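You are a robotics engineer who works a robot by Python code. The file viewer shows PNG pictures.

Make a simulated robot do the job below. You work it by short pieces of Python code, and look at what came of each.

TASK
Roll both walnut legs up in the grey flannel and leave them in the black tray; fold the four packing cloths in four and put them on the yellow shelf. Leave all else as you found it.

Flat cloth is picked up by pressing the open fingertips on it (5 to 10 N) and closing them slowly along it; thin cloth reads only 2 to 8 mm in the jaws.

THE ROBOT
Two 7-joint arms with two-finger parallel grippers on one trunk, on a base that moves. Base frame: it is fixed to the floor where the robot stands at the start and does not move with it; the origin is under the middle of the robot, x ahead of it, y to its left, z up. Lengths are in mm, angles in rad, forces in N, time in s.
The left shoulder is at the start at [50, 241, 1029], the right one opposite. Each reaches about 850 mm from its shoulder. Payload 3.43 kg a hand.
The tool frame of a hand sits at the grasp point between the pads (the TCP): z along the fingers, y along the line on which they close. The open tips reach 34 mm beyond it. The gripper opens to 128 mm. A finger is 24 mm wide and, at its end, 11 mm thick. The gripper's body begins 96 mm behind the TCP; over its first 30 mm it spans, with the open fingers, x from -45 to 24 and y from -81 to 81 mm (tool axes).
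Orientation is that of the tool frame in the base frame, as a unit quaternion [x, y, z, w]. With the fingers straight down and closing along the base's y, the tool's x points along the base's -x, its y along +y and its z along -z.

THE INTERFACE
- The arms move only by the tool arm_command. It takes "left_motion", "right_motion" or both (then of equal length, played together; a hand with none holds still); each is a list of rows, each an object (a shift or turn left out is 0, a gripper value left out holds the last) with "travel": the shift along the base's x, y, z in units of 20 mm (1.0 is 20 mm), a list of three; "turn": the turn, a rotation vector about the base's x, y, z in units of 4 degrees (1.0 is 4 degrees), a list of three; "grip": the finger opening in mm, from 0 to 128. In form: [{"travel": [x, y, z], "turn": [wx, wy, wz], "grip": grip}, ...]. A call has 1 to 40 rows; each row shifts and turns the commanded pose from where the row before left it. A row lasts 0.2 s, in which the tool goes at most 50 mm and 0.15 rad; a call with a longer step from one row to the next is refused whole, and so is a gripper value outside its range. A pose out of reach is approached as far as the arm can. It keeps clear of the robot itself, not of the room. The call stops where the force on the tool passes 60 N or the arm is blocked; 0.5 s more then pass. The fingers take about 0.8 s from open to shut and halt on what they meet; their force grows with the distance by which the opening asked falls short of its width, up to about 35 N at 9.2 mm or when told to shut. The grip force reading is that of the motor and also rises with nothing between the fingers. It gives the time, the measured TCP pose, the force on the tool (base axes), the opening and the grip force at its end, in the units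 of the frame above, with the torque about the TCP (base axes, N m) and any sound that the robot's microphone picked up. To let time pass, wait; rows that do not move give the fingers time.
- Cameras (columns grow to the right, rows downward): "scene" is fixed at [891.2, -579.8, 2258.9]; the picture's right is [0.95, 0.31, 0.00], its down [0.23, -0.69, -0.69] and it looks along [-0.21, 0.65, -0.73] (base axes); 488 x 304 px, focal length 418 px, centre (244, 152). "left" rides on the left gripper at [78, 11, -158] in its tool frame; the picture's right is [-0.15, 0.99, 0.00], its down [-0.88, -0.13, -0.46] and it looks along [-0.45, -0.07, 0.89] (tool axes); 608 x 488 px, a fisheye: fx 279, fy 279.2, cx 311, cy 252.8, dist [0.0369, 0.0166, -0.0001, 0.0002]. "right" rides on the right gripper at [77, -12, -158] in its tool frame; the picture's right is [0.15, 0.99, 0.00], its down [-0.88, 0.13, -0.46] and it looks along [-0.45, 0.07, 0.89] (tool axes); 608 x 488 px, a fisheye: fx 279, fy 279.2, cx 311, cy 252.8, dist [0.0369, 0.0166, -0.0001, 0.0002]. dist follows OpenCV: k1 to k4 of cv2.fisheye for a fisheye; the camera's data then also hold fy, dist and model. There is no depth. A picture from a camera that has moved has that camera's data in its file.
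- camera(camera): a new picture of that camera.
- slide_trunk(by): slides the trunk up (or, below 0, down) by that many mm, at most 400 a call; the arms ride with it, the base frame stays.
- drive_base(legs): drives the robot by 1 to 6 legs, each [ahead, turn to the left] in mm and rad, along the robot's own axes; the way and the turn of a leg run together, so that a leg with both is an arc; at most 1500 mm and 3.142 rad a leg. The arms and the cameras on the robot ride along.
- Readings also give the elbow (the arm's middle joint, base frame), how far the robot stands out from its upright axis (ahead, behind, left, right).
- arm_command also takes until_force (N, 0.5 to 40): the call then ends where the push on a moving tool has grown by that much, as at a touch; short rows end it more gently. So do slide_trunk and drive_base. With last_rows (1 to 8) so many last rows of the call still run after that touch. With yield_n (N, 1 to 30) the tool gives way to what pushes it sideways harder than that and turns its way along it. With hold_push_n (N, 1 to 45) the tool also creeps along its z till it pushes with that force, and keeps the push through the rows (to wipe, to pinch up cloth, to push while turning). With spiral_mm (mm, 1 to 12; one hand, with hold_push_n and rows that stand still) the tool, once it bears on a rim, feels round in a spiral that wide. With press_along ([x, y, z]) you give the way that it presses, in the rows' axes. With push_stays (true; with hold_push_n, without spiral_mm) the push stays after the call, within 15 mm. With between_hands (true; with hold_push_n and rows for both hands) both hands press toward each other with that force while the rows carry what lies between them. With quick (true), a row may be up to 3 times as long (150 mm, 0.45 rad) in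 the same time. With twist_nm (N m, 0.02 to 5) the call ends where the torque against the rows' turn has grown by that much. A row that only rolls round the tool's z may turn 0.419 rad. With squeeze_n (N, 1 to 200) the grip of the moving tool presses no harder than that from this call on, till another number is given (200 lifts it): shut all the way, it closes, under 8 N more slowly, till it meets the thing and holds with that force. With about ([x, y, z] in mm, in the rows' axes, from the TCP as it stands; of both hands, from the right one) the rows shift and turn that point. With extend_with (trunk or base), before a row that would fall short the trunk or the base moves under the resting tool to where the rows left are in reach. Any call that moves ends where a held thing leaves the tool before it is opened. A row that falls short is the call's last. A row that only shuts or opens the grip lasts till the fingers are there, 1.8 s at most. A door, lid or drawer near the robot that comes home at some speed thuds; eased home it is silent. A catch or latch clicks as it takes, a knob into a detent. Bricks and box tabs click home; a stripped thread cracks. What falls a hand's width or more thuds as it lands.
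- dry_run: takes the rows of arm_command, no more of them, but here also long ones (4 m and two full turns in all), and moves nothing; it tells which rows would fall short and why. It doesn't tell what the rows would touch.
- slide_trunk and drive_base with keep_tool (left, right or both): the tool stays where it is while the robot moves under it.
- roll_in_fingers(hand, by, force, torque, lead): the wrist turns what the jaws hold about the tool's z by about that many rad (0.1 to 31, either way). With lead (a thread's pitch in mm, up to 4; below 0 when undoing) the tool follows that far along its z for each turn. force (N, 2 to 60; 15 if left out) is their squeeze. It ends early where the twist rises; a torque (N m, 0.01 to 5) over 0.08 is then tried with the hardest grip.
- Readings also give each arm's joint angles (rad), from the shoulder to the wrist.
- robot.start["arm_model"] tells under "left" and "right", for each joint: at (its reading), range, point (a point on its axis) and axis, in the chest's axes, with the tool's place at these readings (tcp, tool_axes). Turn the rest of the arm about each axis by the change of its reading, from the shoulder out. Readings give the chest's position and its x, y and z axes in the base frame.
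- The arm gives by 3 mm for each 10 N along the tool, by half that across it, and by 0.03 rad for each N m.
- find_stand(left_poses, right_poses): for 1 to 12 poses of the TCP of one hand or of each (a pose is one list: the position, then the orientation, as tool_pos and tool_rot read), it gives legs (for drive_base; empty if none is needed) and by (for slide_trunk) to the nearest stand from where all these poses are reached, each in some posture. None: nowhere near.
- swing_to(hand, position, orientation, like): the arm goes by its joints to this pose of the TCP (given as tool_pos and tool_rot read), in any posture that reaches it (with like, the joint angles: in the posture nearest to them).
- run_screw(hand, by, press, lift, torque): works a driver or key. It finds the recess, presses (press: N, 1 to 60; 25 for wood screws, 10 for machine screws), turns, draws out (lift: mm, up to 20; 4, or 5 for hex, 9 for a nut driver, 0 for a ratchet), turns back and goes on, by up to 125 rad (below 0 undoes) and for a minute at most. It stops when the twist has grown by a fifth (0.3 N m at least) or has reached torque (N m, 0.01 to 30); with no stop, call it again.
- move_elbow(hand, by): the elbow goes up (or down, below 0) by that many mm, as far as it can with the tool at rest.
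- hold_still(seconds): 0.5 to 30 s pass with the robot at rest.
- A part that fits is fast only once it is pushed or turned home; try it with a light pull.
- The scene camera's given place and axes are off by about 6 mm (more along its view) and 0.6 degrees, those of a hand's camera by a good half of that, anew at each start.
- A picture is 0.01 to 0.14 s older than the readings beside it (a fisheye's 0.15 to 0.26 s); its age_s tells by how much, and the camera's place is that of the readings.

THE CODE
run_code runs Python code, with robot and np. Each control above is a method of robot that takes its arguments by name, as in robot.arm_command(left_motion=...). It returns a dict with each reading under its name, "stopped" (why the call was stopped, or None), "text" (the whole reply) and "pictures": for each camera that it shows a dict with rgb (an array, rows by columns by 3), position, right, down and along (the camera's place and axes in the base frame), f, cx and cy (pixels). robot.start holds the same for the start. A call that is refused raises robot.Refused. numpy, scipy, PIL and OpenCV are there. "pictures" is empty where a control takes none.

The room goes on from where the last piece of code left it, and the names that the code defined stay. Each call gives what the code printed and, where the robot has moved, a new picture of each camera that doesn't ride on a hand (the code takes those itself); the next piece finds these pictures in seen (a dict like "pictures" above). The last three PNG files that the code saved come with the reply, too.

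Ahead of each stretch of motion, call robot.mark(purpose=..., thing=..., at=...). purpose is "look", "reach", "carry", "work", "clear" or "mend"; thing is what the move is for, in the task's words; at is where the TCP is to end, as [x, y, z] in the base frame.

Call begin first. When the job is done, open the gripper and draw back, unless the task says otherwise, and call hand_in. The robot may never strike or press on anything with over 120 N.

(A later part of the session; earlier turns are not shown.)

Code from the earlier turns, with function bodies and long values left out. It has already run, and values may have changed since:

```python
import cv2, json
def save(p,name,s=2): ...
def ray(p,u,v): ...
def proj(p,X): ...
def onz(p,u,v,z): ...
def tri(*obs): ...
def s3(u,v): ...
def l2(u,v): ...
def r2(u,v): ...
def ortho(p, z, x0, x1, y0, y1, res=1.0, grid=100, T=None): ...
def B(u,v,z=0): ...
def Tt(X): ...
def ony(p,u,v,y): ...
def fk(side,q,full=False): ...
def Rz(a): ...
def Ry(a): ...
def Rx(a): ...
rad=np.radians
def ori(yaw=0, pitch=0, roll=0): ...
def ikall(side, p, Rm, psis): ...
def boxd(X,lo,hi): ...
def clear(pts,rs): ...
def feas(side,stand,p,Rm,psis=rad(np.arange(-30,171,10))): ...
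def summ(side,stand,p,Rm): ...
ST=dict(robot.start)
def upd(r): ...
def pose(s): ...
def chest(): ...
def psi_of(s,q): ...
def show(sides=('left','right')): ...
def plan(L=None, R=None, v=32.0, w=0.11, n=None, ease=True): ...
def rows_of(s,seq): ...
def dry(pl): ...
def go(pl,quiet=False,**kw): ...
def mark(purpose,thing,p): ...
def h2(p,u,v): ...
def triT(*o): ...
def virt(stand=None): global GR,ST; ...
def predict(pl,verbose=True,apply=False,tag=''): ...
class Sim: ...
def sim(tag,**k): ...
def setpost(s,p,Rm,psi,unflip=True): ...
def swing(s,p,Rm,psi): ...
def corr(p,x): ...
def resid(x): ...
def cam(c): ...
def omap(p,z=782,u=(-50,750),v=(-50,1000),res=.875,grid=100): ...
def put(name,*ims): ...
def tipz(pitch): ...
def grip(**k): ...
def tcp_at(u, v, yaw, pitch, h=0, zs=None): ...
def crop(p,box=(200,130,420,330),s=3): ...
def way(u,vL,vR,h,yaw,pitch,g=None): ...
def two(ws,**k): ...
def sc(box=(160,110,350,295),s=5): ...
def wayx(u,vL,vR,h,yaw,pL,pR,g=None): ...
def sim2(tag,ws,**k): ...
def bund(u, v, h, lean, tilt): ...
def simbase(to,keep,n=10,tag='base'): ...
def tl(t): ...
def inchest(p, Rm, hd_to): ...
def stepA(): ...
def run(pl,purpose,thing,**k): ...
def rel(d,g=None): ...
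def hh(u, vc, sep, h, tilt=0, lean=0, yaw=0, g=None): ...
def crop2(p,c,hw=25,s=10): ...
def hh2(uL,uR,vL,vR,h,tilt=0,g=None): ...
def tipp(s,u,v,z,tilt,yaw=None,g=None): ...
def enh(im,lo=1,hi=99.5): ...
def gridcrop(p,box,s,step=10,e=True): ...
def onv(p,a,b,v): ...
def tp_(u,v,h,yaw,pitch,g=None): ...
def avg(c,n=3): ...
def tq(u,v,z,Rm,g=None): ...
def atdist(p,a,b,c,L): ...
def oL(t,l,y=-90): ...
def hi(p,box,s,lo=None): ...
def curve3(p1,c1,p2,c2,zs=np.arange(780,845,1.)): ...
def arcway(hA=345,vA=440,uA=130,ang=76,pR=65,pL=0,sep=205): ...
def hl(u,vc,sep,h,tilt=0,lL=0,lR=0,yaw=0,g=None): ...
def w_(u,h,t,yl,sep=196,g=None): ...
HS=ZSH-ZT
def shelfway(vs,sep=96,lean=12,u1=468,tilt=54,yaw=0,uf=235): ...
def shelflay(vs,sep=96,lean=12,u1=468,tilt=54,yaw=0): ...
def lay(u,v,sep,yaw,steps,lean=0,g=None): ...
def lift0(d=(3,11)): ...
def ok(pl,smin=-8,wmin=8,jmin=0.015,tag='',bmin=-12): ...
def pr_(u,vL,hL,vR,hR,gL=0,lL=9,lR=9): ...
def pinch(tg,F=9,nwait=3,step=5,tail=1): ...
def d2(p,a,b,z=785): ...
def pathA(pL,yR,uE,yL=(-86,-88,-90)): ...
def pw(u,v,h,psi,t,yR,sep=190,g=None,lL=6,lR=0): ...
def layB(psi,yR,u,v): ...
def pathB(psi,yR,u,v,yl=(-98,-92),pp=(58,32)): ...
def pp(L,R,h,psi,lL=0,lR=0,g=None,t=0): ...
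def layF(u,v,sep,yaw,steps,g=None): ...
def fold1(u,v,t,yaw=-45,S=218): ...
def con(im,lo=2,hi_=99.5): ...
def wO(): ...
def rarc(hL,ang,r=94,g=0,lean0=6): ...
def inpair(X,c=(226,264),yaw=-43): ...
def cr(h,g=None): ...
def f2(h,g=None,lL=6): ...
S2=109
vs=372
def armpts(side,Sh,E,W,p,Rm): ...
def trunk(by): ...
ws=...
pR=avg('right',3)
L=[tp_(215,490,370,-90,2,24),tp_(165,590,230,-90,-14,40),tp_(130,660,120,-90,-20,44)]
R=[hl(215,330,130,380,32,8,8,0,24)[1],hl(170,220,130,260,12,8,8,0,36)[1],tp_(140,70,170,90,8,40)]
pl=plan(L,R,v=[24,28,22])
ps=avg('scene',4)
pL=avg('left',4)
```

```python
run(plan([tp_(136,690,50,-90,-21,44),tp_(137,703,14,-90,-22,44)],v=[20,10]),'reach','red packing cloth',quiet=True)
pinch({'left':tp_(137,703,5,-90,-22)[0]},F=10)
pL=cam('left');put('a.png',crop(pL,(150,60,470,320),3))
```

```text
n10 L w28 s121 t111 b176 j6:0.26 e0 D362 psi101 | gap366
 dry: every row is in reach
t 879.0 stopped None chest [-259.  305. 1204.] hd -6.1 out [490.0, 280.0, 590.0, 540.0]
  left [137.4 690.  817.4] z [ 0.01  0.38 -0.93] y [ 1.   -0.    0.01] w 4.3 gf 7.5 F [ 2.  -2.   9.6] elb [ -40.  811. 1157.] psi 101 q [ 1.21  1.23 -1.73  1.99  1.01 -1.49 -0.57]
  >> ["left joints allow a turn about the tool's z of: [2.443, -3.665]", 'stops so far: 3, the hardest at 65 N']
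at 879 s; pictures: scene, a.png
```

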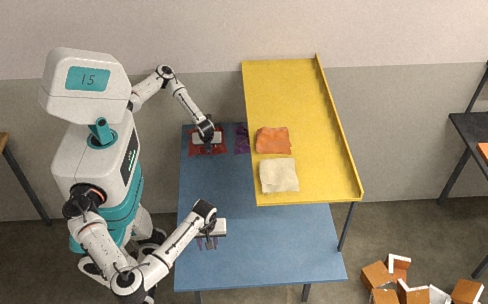

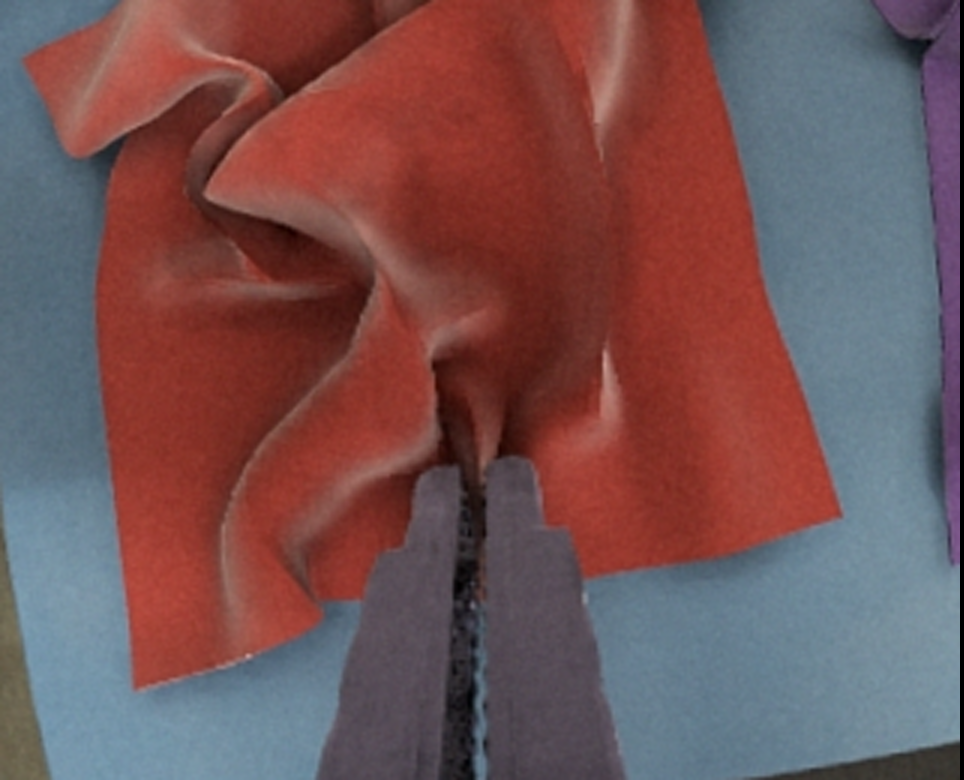

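```python
p,Rm=pose('left')
L=[(p+[0,0,3],Rm,0),(p+[0,-3,11],Rm,0),tp_(146,640,24,-90,-19,0),tp_(185,470,24,-88,-8,0),tp_(208,320,22,-88,2,0),tp_(212,245,18,-90,4,0)]
run(plan(L,v=[3,6,16,26,26,18]),'carry','red packing cloth')
ps=avg('scene',4);pL=avg('left',3);pR=avg('right',3)
put('a.png',pL['rgb'],pR['rgb']);put('b.png',omap(pL,784,(50,380),(180,540),.6,50),omap(ps,784,(50,380),(180,540),.6,50))
```

```text
n24 L w33 s63 t102 b71 j6:0.44 e0 D501 psi78 | gap120
 dry: every row is in reach
t 884.7 stopped None chest [-258.  306. 1204.] hd -6.1 out [540.0, 280.0, 340.0, 540.0]
  left [211.7 248.1 827.4] z [-0.01 -0.07 -1.  ] y [ 1.    0.   -0.01] w 2.5 gf 35.1 F [ 0.7  0.1 -2.9] elb [ 109.  544. 1097.] psi 78 q [ 1.22  0.18 -1.52  1.34  1.26 -1.41 -0.3 ]
  >> ["left joints allow a turn about the tool's z of: [2.618, -3.84]", 'stops so far: 3, the hardest at 65 N']
at 885 s; pictures: scene, a.png, b.png
```

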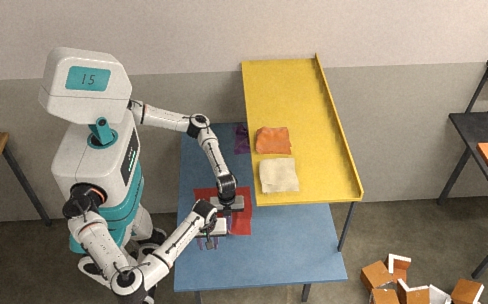

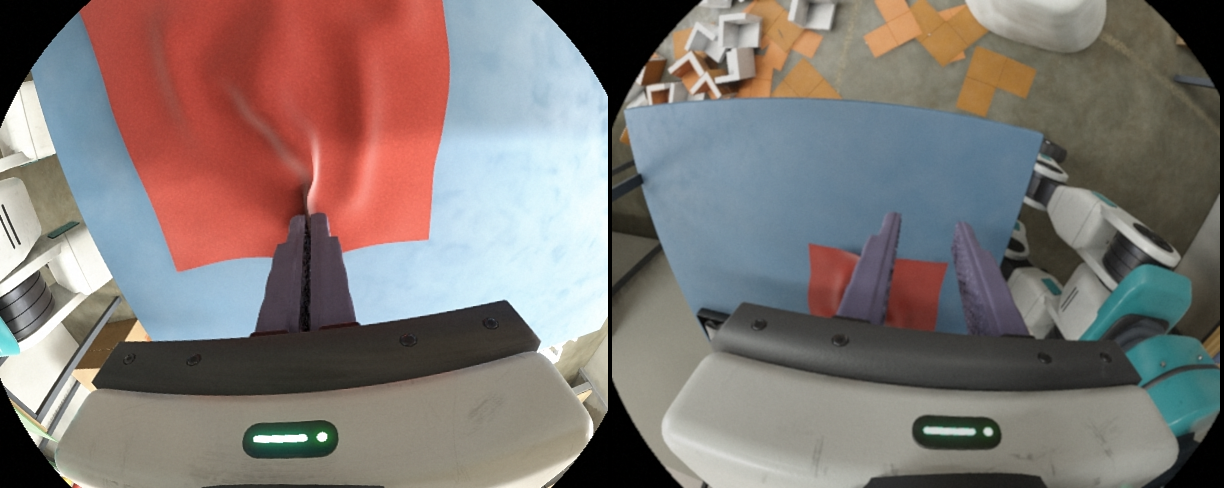

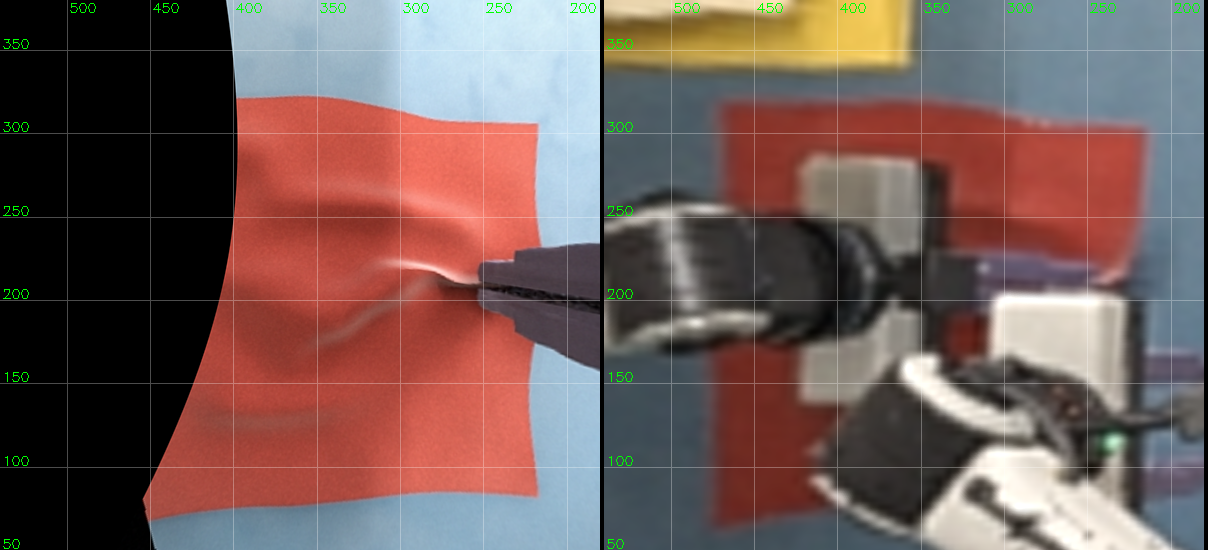

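```python
L=[tp_(212,245,20,-90,4,26),tp_(211,250,52,-90,4,26),tp_(200,360,78,-90,4,40),tp_(196,452,72,-90,4,40)]
R=[tp_(140,70,170,90,8,40),tp_(142,74,166,90,8,40),tp_(175,160,112,90,6,40),tp_(198,232,72,90,4,40)]
pl=plan(L,R,v=[6,12,26,20])
for s in pl: pl[s]=[pl[s][0]]*1+pl[s]
run(pl,'reach','red packing cloth')
pL=avg('left',3);pR=avg('right',3);ps=cam('scene')
put('a.png',pL['rgb'],pR['rgb']);put('b.png',omap(pL,782,(40,340),(350,500),.3,25),omap(pR,782,(40,340),(180,330),.3,25))
```

```text
n16 L w111 s47 t126 b71 j6:0.49 e0 D502 psi84 | R w646 s56 t183 b91 j6:0.54 e0 D465 psi93 | gap119
 dry: every row is in reach
t 888.3 stopped None chest [-258.  306. 1204.] hd -6.1 out [530.0, 280.0, 520.0, 380.0]
  left [196.2 455.  886.9] z [-0.   -0.07 -1.  ] y [ 1.   -0.01 -0.  ] w 40.3 gf 0.0 F [2.7 0.1 0. ] elb [  49.  734. 1135.] psi 83 q [ 1.24  0.84 -1.42  1.87  1.36 -1.48 -0.45]
  right [198.4 229.4 886.5] z [-0.    0.07 -1.  ] y [-1. -0.  0.] w 39.6 gf 0.0 F [ 1.1 -1.1 -0.1] elb [  55.  -47. 1169.] psi 92 q [ 1.46  0.32 -1.69  1.54  1.51 -1.35 -0.45]
  >> ["left joints allow a turn about the tool's z of: [2.443, -3.491]", "right joints allow a turn about the tool's z of: [3.491, -2.443]", 'stops so far: 3, the hardest at 65 N']
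at 888 s; pictures: scene, a.png, b.png
```

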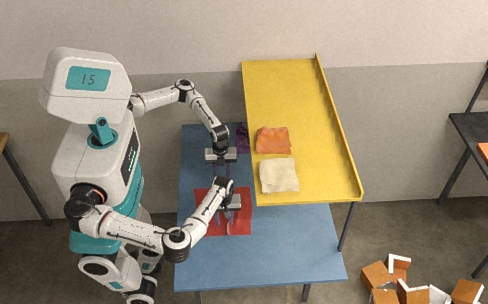

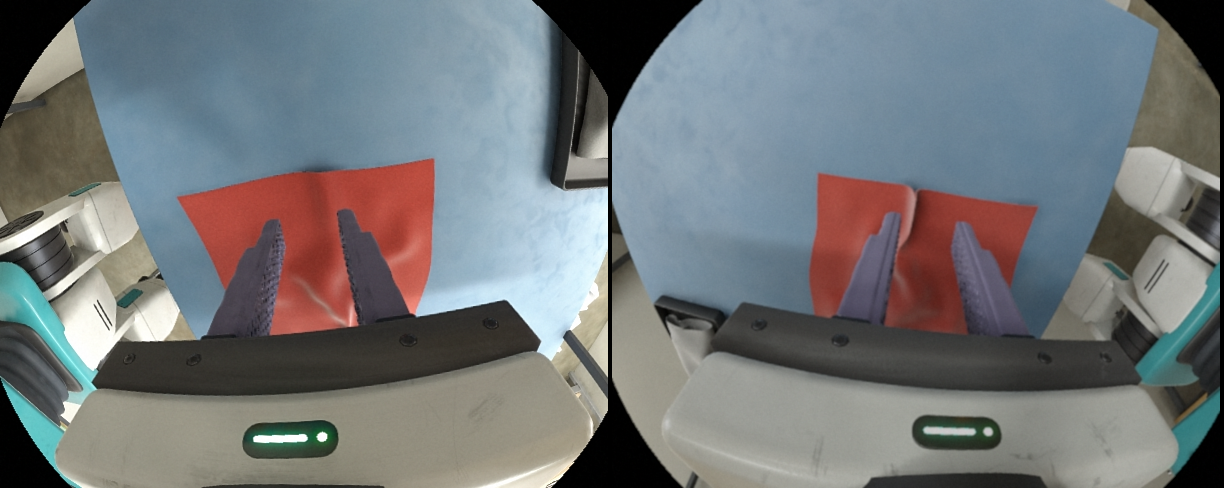

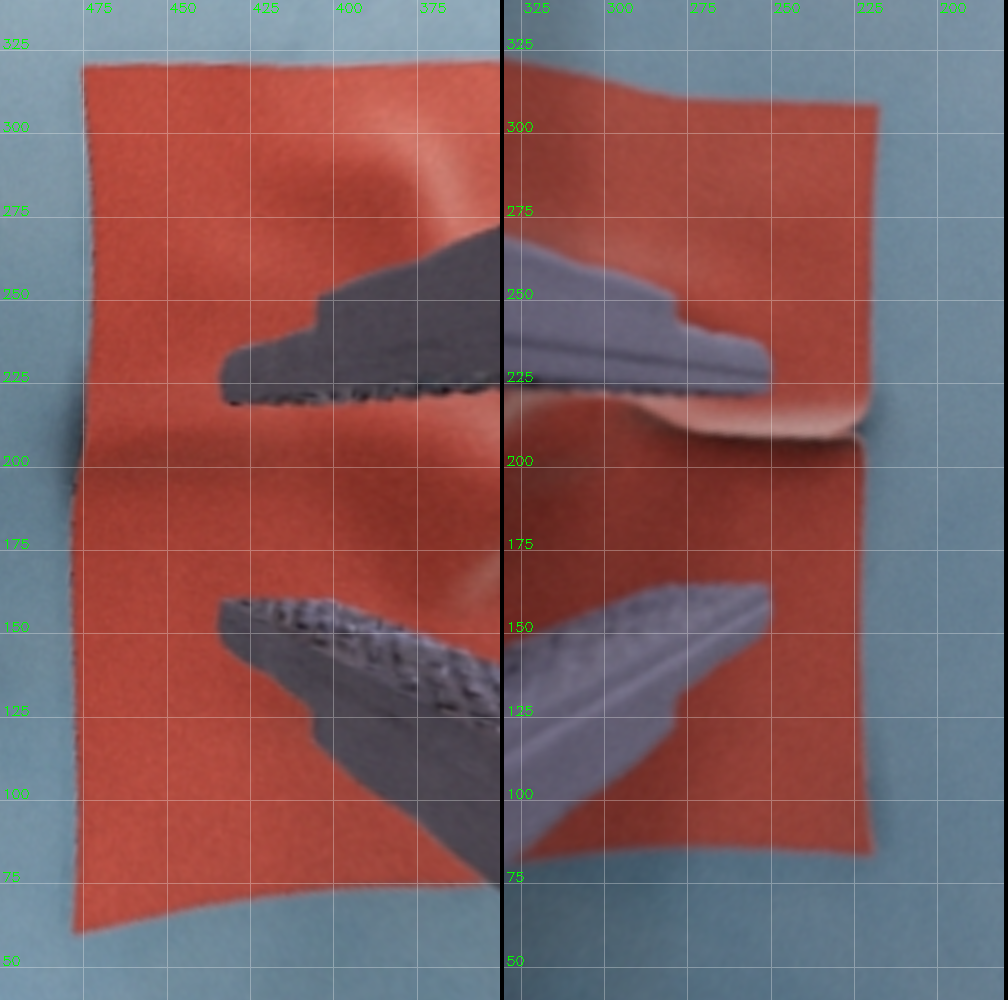

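```python
Lp,Rp=(202.5,457),(206.8,239)
def f1(h,g=True):return (pp(Lp,Rp,h,1,4,4,44 if g else None)[0],pp(Lp,Rp,h,1,4,4,36 if g else None)[1])
run(two([f1(34),f1(11)],v=[16,9]),'reach','red packing cloth',quiet=True)
t=f1(2)
pinch({'left':t[0][0],'right':t[1][0]},F=10)
pL=avg('left',3);pR=avg('right',3)
put('a.png',crop(pL,(170,120,470,340),2),crop(pR,(170,120,470,340),2));put('b.png',omap(pL,782,(60,340),(380,500),.28,25),omap(pR,782,(60,340),(190,310),.28,25))
```

```text
n7 L w111 s57 t122 b142 j6:0.54 e0 D416 psi85 | R w639 s54 t122 b83 j2:0.65 e0 D490 psi92 | gap144
 dry: every row is in reach
t 899.9 stopped None chest [-260.  306. 1204.] hd -6.1 out [540.0, 280.0, 510.0, 360.0]
  left [203.3 458.  816.3] z [ 0.01 -0.07 -1.  ] y [1.   0.02 0.01] w 3.6 gf 5.5 F [0.2 0.  7.8] elb [  46.  726. 1105.] psi 84 q [ 1.12  0.8  -1.46  1.76  1.25 -1.35 -0.48]
  right [207.2 237.4 816.4] z [ 0.01  0.07 -1.  ] y [-1.   -0.01 -0.01] w 2.9 gf 12.6 F [ 0.7  1.1 11.1] elb [  56.  -27. 1134.] psi 93 q [ 1.35  0.25 -1.76  1.4   1.42 -1.23 -0.5 ]
  >> ["left joints allow a turn about the tool's z of: [2.443, -4.014]", "right joints allow a turn about the tool's z of: [3.491, -2.443]", 'stops so far: 3, the hardest at 65 N']
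at 900 s; pictures: scene, a.png, b.png
```

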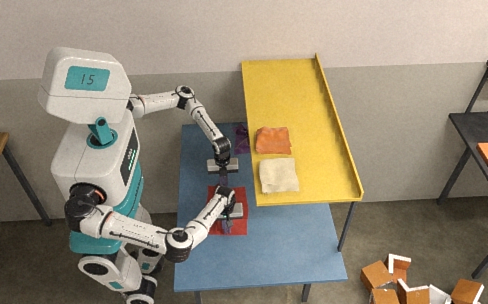

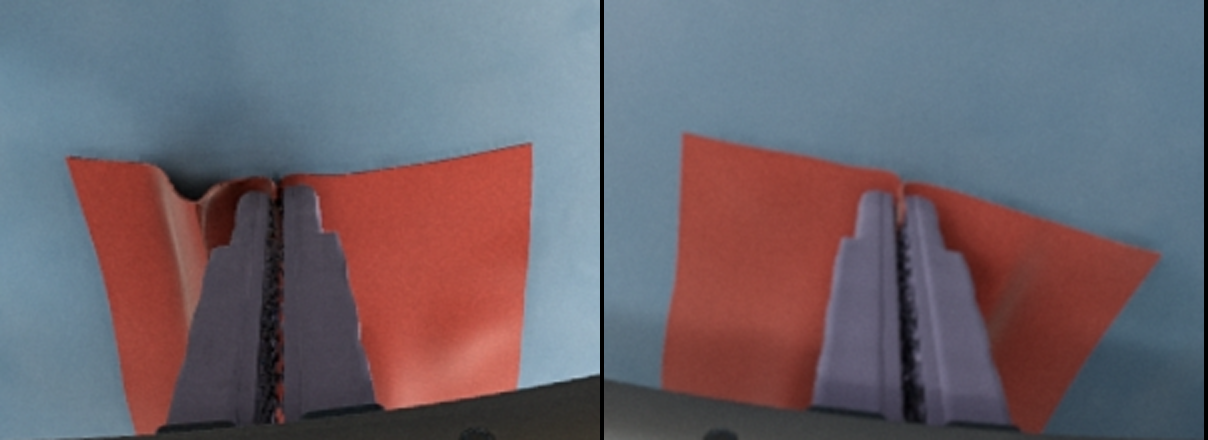

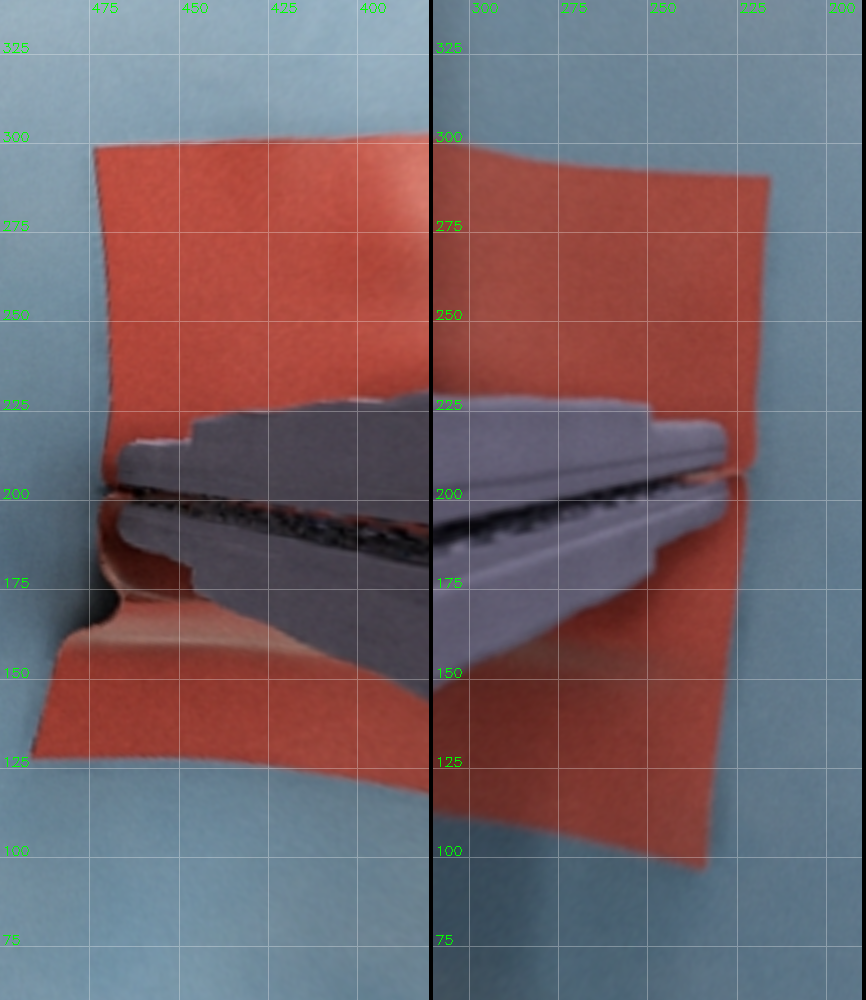

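```python
S=214
ws=lift0()+[hl(200,347,S,55,2,3,3,1,0),hl(196,343,S,128,10,2,2,0,0),hl(212,300,S,156,24,0,0,-24,0),hl(262,227,S,144,39,0,0,-45,0)]
run(two(ws,v=[3,6,14,20,22,20]),'work','red packing cloth')
pL=avg('left',3);pR=avg('right',3);ps=avg('scene',4)
put('a.png',gridcrop(pL,(200,130,400,280),3,20,False),gridcrop(pR,(240,130,440,280),3,20,False));put('b.png',gridcrop(ps,(200,180,280,260),12,5,False))
```

```text
n21 L w102 s8 t113 b129 j4:0.41 e0 D424 psi80 | R w592 s65 t113 b79 j6:0.21 e0 D491 psi103 | gap110
 dry: every row is in reach
t 904.6 stopped None chest [-258.  306. 1201.] hd -6.1 out [610.0, 280.0, 480.0, 340.0]
  left [321.8 319.2 946.9] z [ 0.44 -0.44 -0.78] y [ 0.55 -0.55  0.63] w 2.5 gf 35.2 F [ 0.1  0.1 -2.5] elb [  78.  691. 1129.] psi 81 q [ 1.27  0.67 -1.4   1.74  1.06 -0.97 -1.11]
  right [170.7 165.  946.9] z [ 0.44 -0.44 -0.78] y [-0.56  0.55 -0.62] w 2.9 gf 11.8 F [-0.9  0.6 -1.5] elb [  66.  -14. 1234.] psi 107 q [ 1.7   0.2  -1.92  1.96  1.14 -1.75  0.89]
  >> ["left joints allow a turn about the tool's z of: [2.618, -5.061]", "right joints allow a turn about the tool's z of: [2.269, -4.014]", 'stops so far: 3, the hardest at 65 N']
at 905 s; pictures: scene, a.png, b.png
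```

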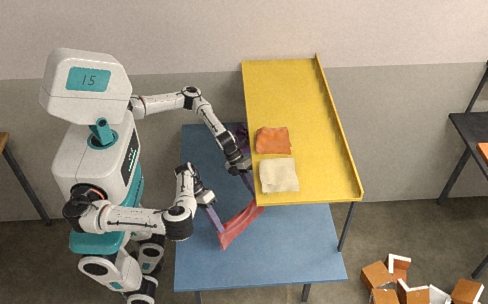

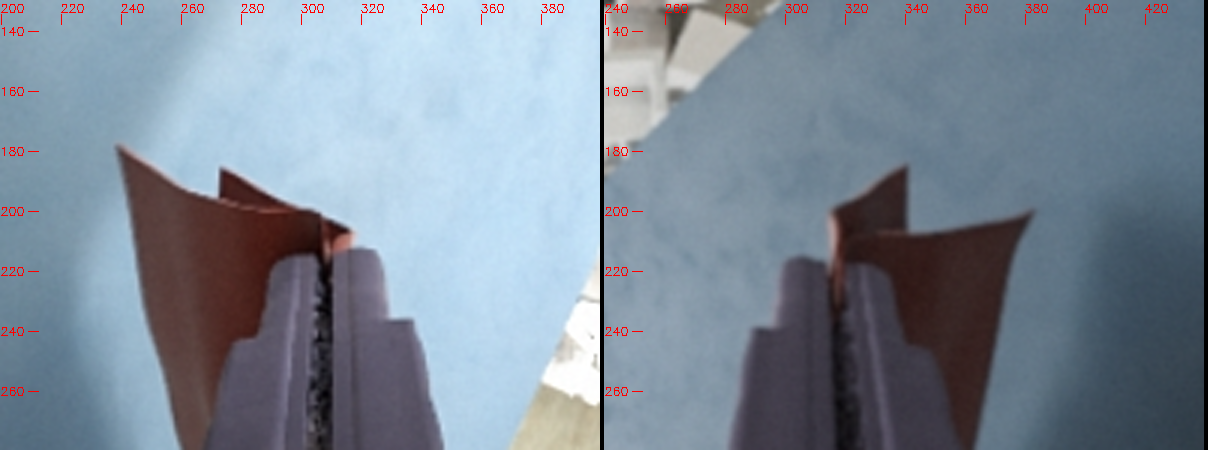

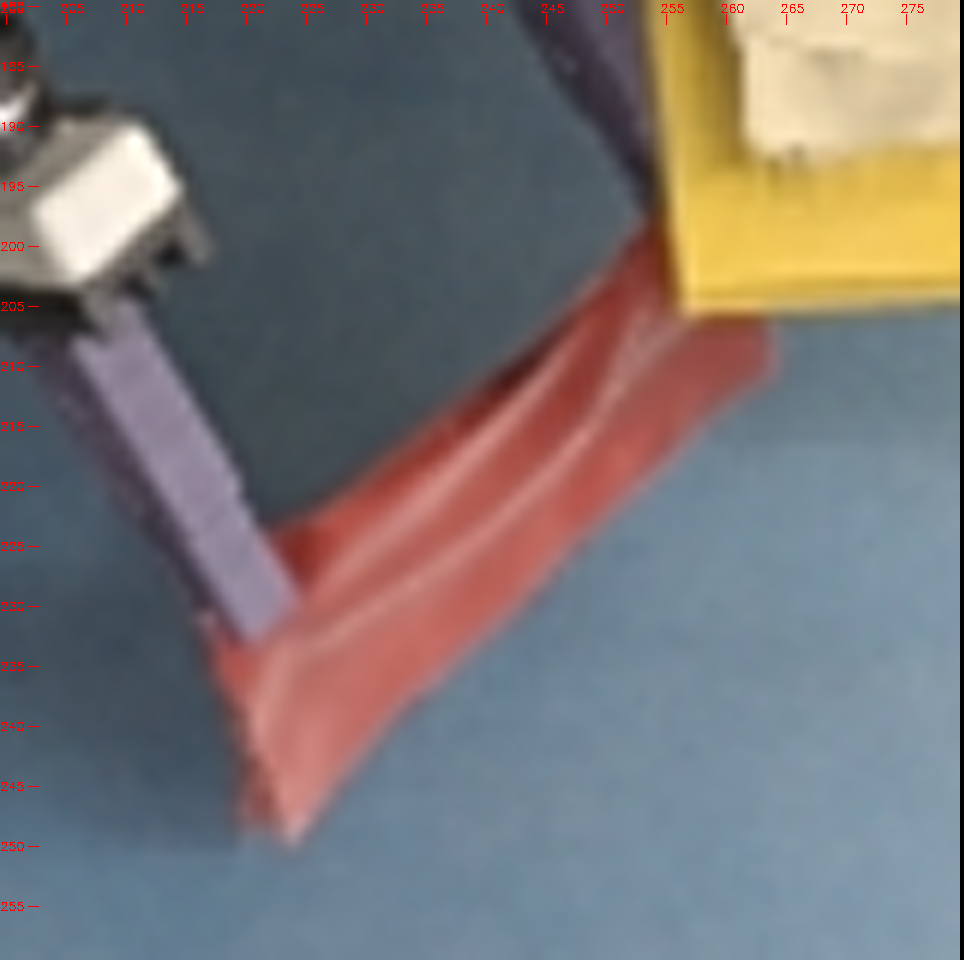

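```python
ws=lay(262,227,S,-45,[(3,123,38),(42,109,35),(82,95,32),(114,62,30),(146,24,28),(160,13,28)])
run(two(ws,v=[14,18,22,22,20,10]),'work','red packing cloth')
pL=avg('left',3);pR=avg('right',4);ps=avg('scene',4)
put('a.png',crop(pL,(260,110,480,330),2.7),crop(pR,(160,110,380,330),2.7));put('b.png',omap(ps,784,(20,360),(140,480),.5,50))
```

```text
n13 L w78 s30 t81 b128 j4:0.51 e0 D427 psi89 | R w509 s129 t81 b19 j6:0.26 e0 D403 psi96 | gap109
 dry: every row is in reach
t 908.6 stopped None chest [-258.  306. 1204.] hd -6.1 out [480.0, 280.0, 550.0, 300.0]
  left [213.7 426.9 823.2] z [ 0.33 -0.33 -0.89] y [ 0.63 -0.63  0.46] w 2.5 gf 34.8 F [ 0.5 -1.4 -0.1] elb [   7.  766. 1107.] psi 88 q [ 1.04  0.97 -1.52  2.    0.91 -0.91 -1.08]
  right [ 62.6 275.7 823.2] z [ 0.33 -0.34 -0.88] y [-0.62  0.63 -0.47] w 2.9 gf 12.4 F [ 0.1 -0.4 -0.1] elb [  68.   85. 1133.] psi 95 q [ 1.36 -0.12 -2.    1.82  1.06 -1.7   1.17]
  >> ["left joints allow a turn about the tool's z of: [2.618, -5.061]", "right joints allow a turn about the tool's z of: [2.094, -3.142]", 'stops so far: 3, the hardest at 65 N']
at 909 s; pictures: scene, a.png, b.png
```

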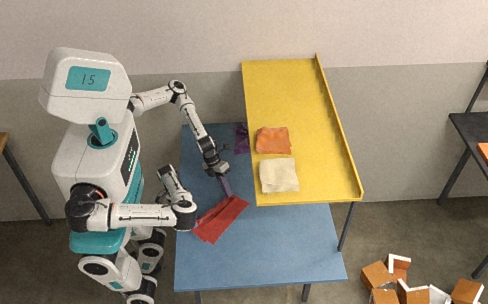

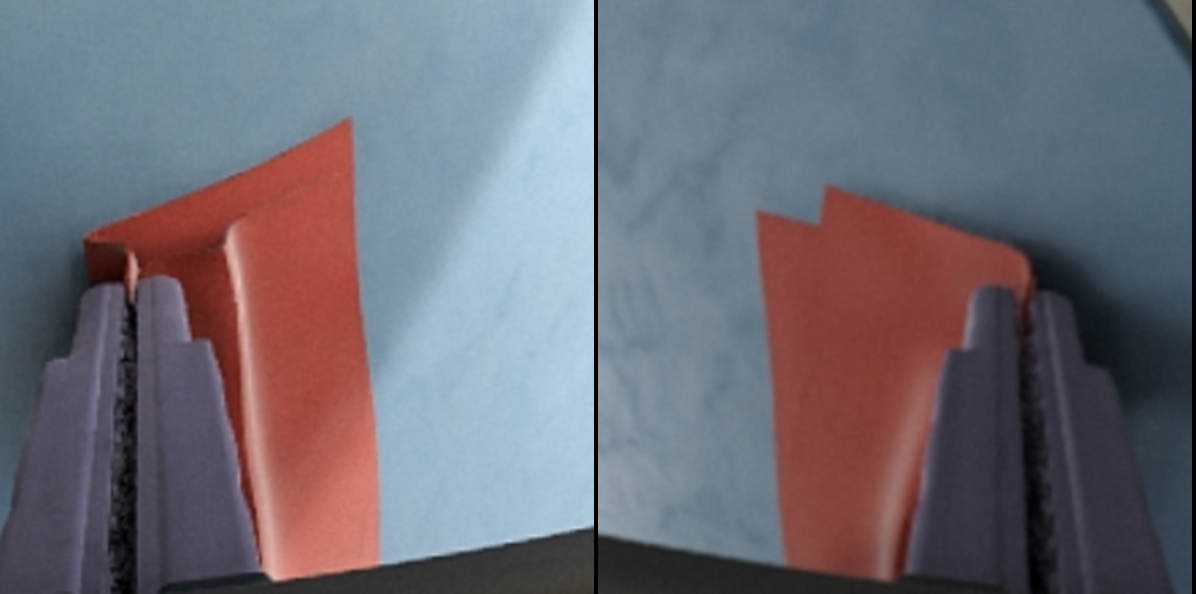

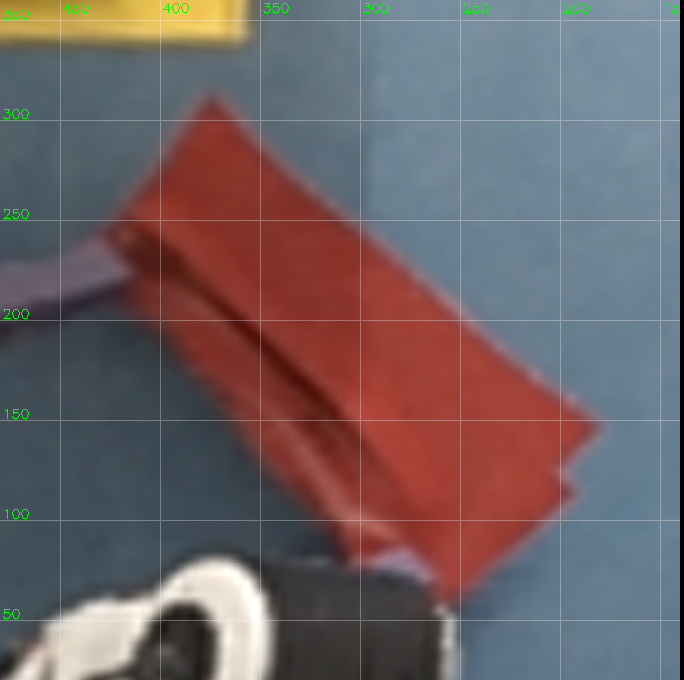

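```python
def lay2(dL,hL,dR,hR,t,g=None,c=(262,227),yaw=-45):
    a=lay(*c,S,yaw,[(dL,hL,t)],g=g)[0][0];b=lay(*c,S,yaw,[(dR,hR,t)],g=g)[0][1]
    rz=Rz(np.arctan2(dL-dR,S));return ((a[0],rz@a[1],g),(b[0],rz@b[1],g))
ws=[lay2(166,46,162,26,28),lay2(190,24,170,18,28),lay2(202,13,175,13,28)]
run(two(ws,v=[14,14,9]),'work','red packing cloth')
pL=avg('left',3);pR=avg('right',4);ps=avg('scene',4)
put('a.png',crop(pL,(260,110,480,330),2.7),crop(pR,(160,110,380,330),2.7));put('b.png',omap(ps,784,(20,360),(140,480),.5,50))
```

```text
n9 L w55 s124 t81 b157 j4:0.37 e0 D359 psi90 | R w508 s166 t83 b-1 j2:0.26 e0 D403 psi96 | gap109
 dry: every row is in reach
t 910.8 stopped None chest [-258.  306. 1204.] hd -6.1 out [450.0, 280.0, 570.0, 300.0]
  left [183.3 457.  824.5] z [ 0.37 -0.29 -0.88] y [ 0.69 -0.54  0.48] w 2.5 gf 35.1 F [ 1.  -0.3 -1.3] elb [ -24.  791. 1113.] psi 90 q [ 0.96  1.09 -1.5   2.14  0.75 -0.92 -0.88]
  right [ 51.  286.6 824.2] z [ 0.37 -0.29 -0.88] y [-0.7   0.54 -0.47] w 2.9 gf 11.7 F [-0.1  0.4  0.2] elb [  68.   91. 1135.] psi 95 q [ 1.37 -0.14 -2.02  1.88  1.02 -1.69  1.13]
  >> ["left joints allow a turn about the tool's z of: [2.793, -5.061]", "right joints allow a turn about the tool's z of: [2.094, -2.094]", 'stops so far: 3, the hardest at 65 N']
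at 911 s; pictures: scene, a.png, b.png
```

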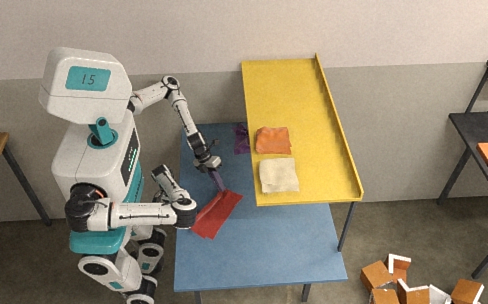

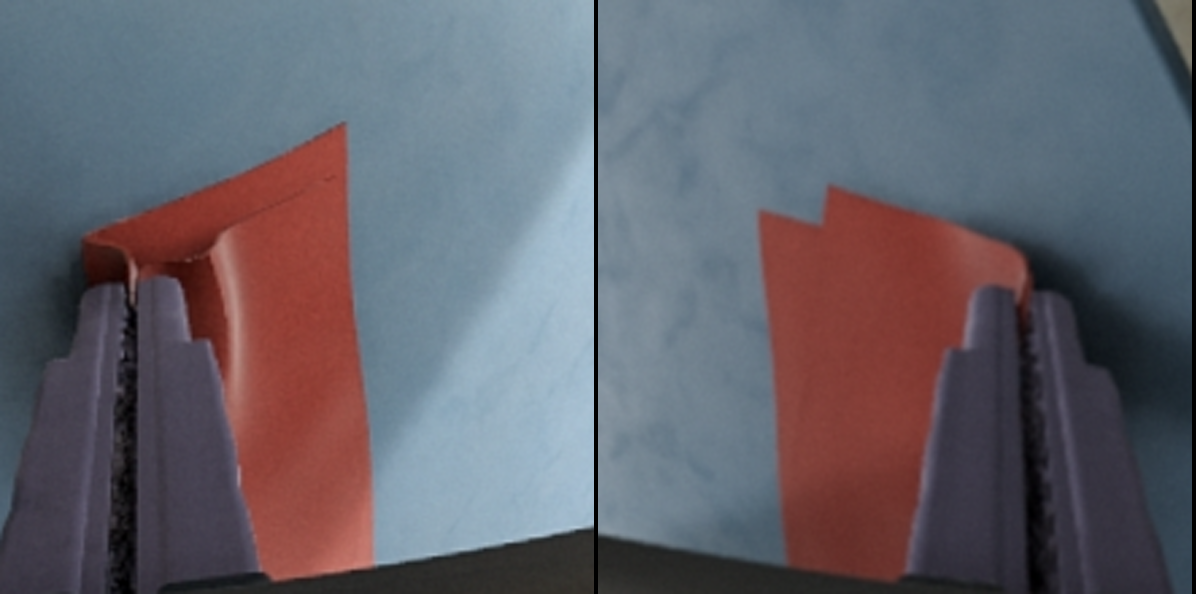

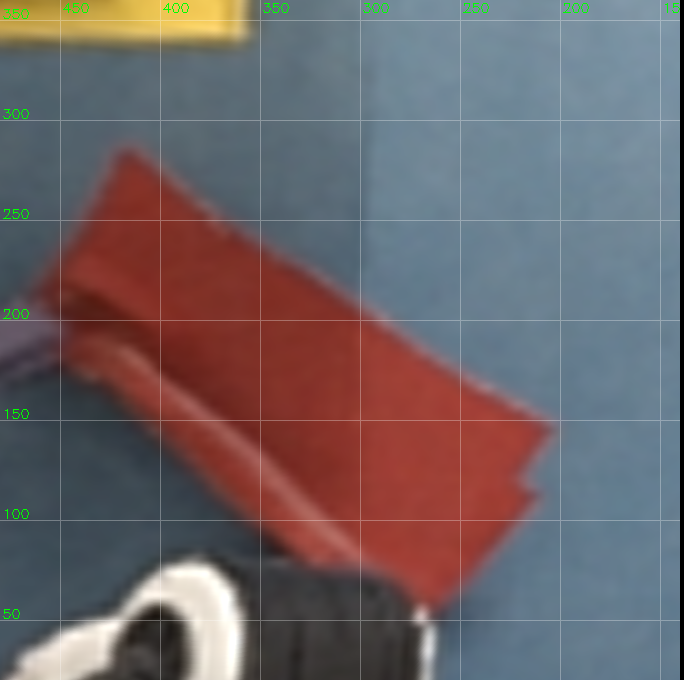

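```python
pL=avg('left',10);pR=avg('right',12)
def edge(im,k=4):
    g=im.astype(float)@[.6,.3,.1];b=cv2.GaussianBlur(g,(0,0),14);e=cv2.GaussianBlur(g,(0,0),1.5)-b
    return np.clip(im.astype(float)+k*e[...,None],0,255).astype(np.uint8)
put('a.png',edge(omap(pL,783,(130,310),(280,500),.3,1000)),edge(omap(pR,783,(30,210),(180,400),.3,1000)) if False else omap(pL,783,(130,310),(280,500),.3,25))
put('b.png',edge(omap(pR,783,(30,230),(180,380),.33,1000)),omap(pR,783,(30,230),(180,380),.33,25))
```

```text
at 911 s; pictures: a.png, b.png
```

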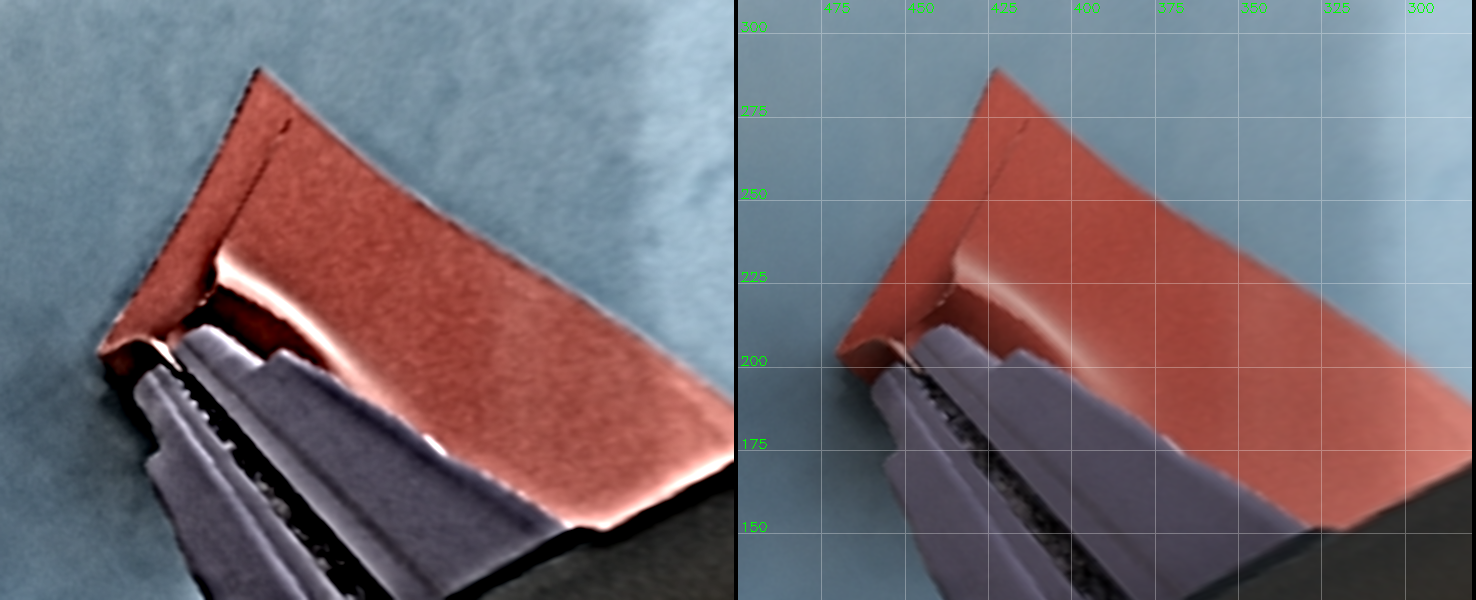

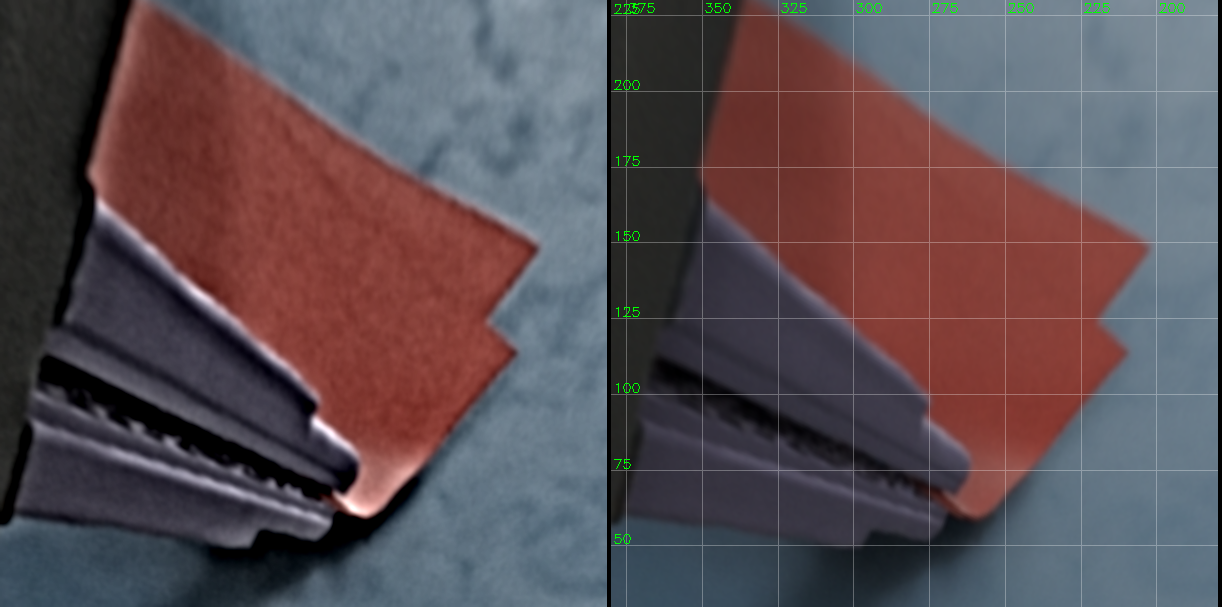

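```python
def lw(d,h,t,g=None):return lay2(d,h,175,13,t,g)[0]
run(plan([lw(203,20,40),lw(205,17,52)],v=10),'work','red packing cloth')
pL=avg('left',8);pR=avg('right',12)
put('a.png',crop(pL,(260,110,480,330),3));put('b.png',edge(omap(pR,783,(30,230),(180,380),.33,1000),6),omap(pR,783,(30,230),(180,380),.33,25))
```

```text
n6 L w26 s178 t29 b134 j4:0.31 e0 D322 psi99 | gap113
 dry: every row is in reach
t 912.4 stopped None chest [-258.  306. 1204.] hd -6.1 out [450.0, 280.0, 590.0, 300.0]
  left [174.2 466.3 818.5] z [ 0.63 -0.47 -0.62] y [ 0.49 -0.37  0.79] w 2.5 gf 35.0 F [ 0.2  0.2 -0.3] elb [ -91.  818. 1101.] psi 98 q [ 0.51  1.24 -1.35  2.17 -0.16 -0.51 -0.33]
  >> ["left joints allow a turn about the tool's z of: [3.316, -5.236]", 'stops so far: 3, the hardest at 65 N']
at 912 s; pictures: scene, a.png, b.png
```

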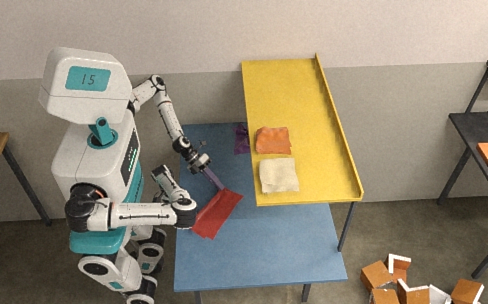

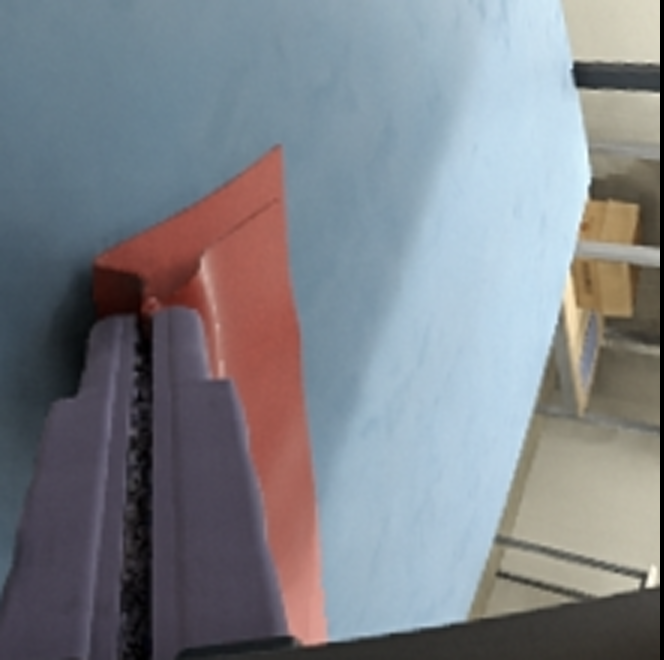

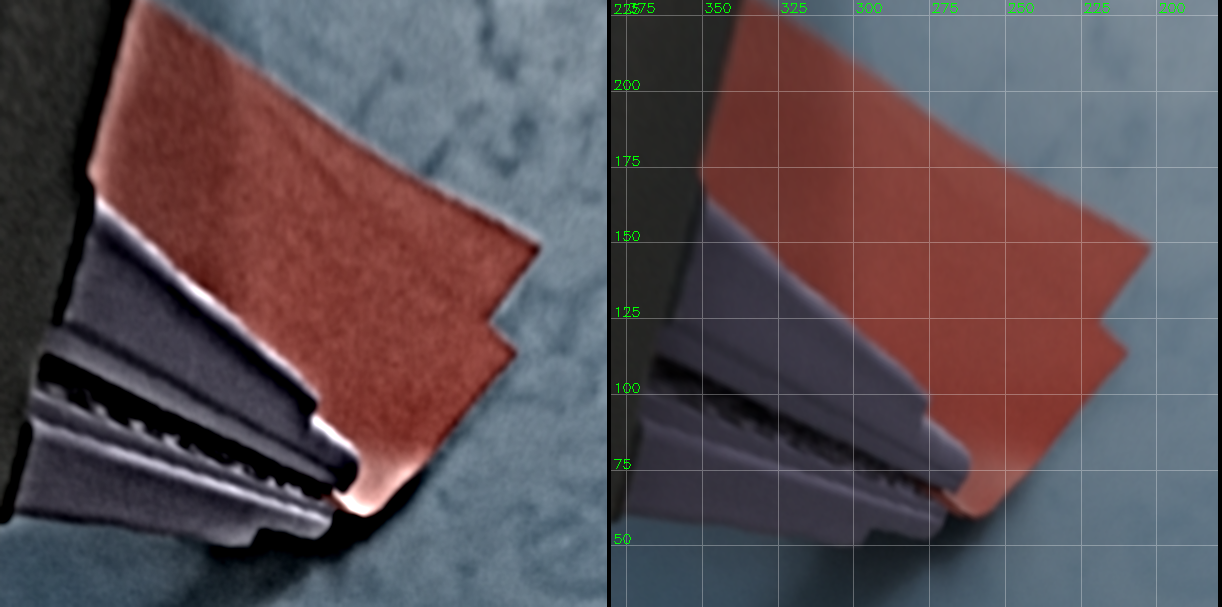

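```python
run(plan([lw(204,32,42),lw(204,48,34)],v=12),'work','red packing cloth')
pL=avg('left',8);pR=avg('right',12)
put('a.png',crop(pL,(260,110,480,330),3));put('b.png',edge(omap(pR,783,(30,230),(180,380),.33,1000),6),omap(pR,783,(30,230),(180,380),.33,25))
```

```text
n5 L w27 s164 t39 b135 j4:0.26 e0 D314 psi91 | gap115
 dry: every row is in reach
t 913.9 stopped None chest [-258.  306. 1205.] hd -6.1 out [450.0, 280.0, 580.0, 300.0]
  left [179.1 460.2 857.7] z [ 0.44 -0.34 -0.83] y [ 0.66 -0.5   0.56] w 2.5 gf 34.8 F [ 0.1 -0.1 -1.2] elb [ -41.  807. 1130.] psi 92 q [ 0.98  1.18 -1.5   2.25  0.68 -0.87 -0.82]
  >> ["left joints allow a turn about the tool's z of: [2.793, -5.061]", 'stops so far: 3, the hardest at 65 N']
at 914 s; pictures: scene, a.png, b.png
```

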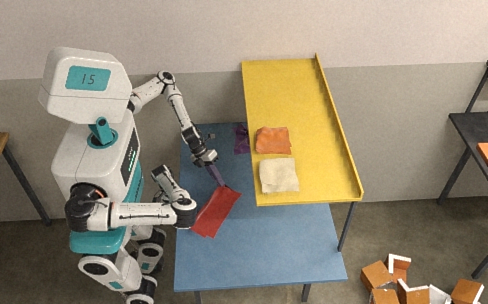

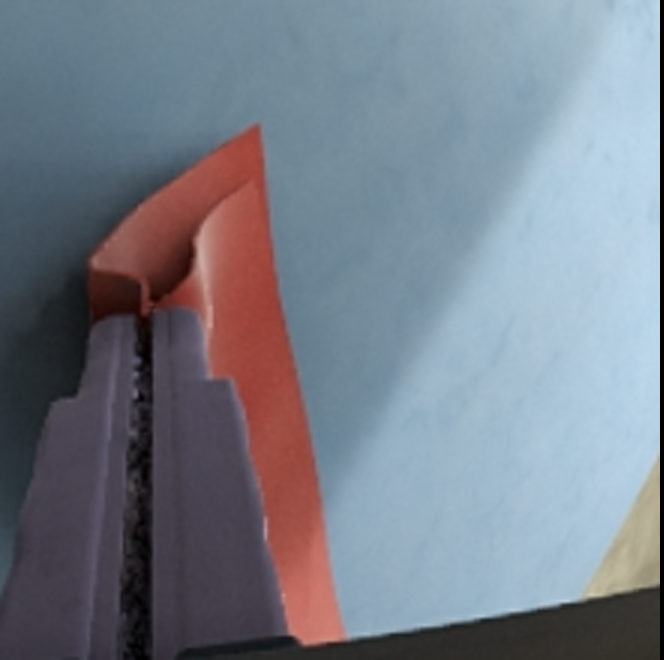

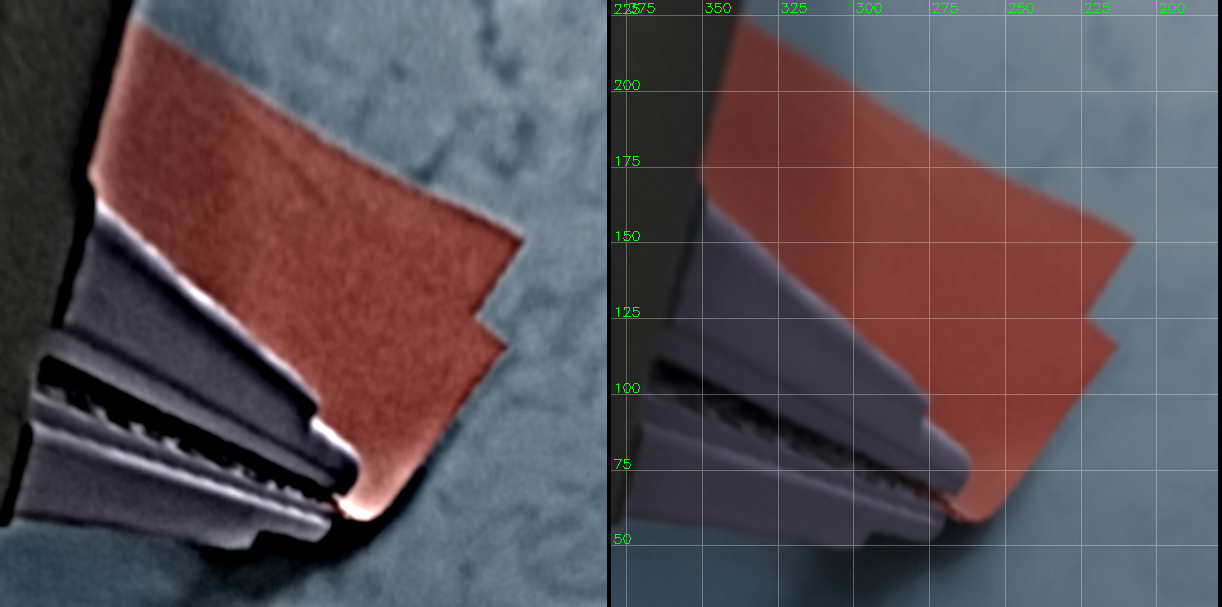

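```python
S0=S;S=217
ws=[lay2(170,90,152,70,30),lay2(105,140,100,136,30)]
S=220
ws+=lay(262,227,S,-45,[(50,156,32),(2,146,39)])
run(two(ws,v=[16,20,20,16]),'mend','red packing cloth')
pL=avg('left',4);pR=avg('right',4);ps=avg('scene',6)
put('a.png',gridcrop(pL,(200,140,400,340),3,20,False),gridcrop(pR,(240,140,440,340),3,20,False));put('b.png',gridcrop(ps,(200,180,280,260),12,5,False))
```

```text
n16 L w40 s-4 t110 b130 j4:0.26 e0 D423 psi80 | R w509 s127 t89 b-2 j6:0.18 e0 D390 psi104 | gap113
  NOT RUN
Traceback (most recent call last):
  File "code269", line 5, in <module>
    run(two(ws,v=[16,20,20,16]),'mend','red packing cloth')
    ~~~^^^^^^^^^^^^^^^^^^^^^^^^^^^^^^^^^^^^^^^^^^^^^^^^^^^^
  File "code56", line 13, in run
    if not ok(pl,**kw):raise SystemExit('plan refused')
                       ^^^^^^^^^^^^^^^^^^^^^^^^^^^^^^^^
SystemExit: plan refused
at 914 s; pictures: none, as the robot has not moved
```

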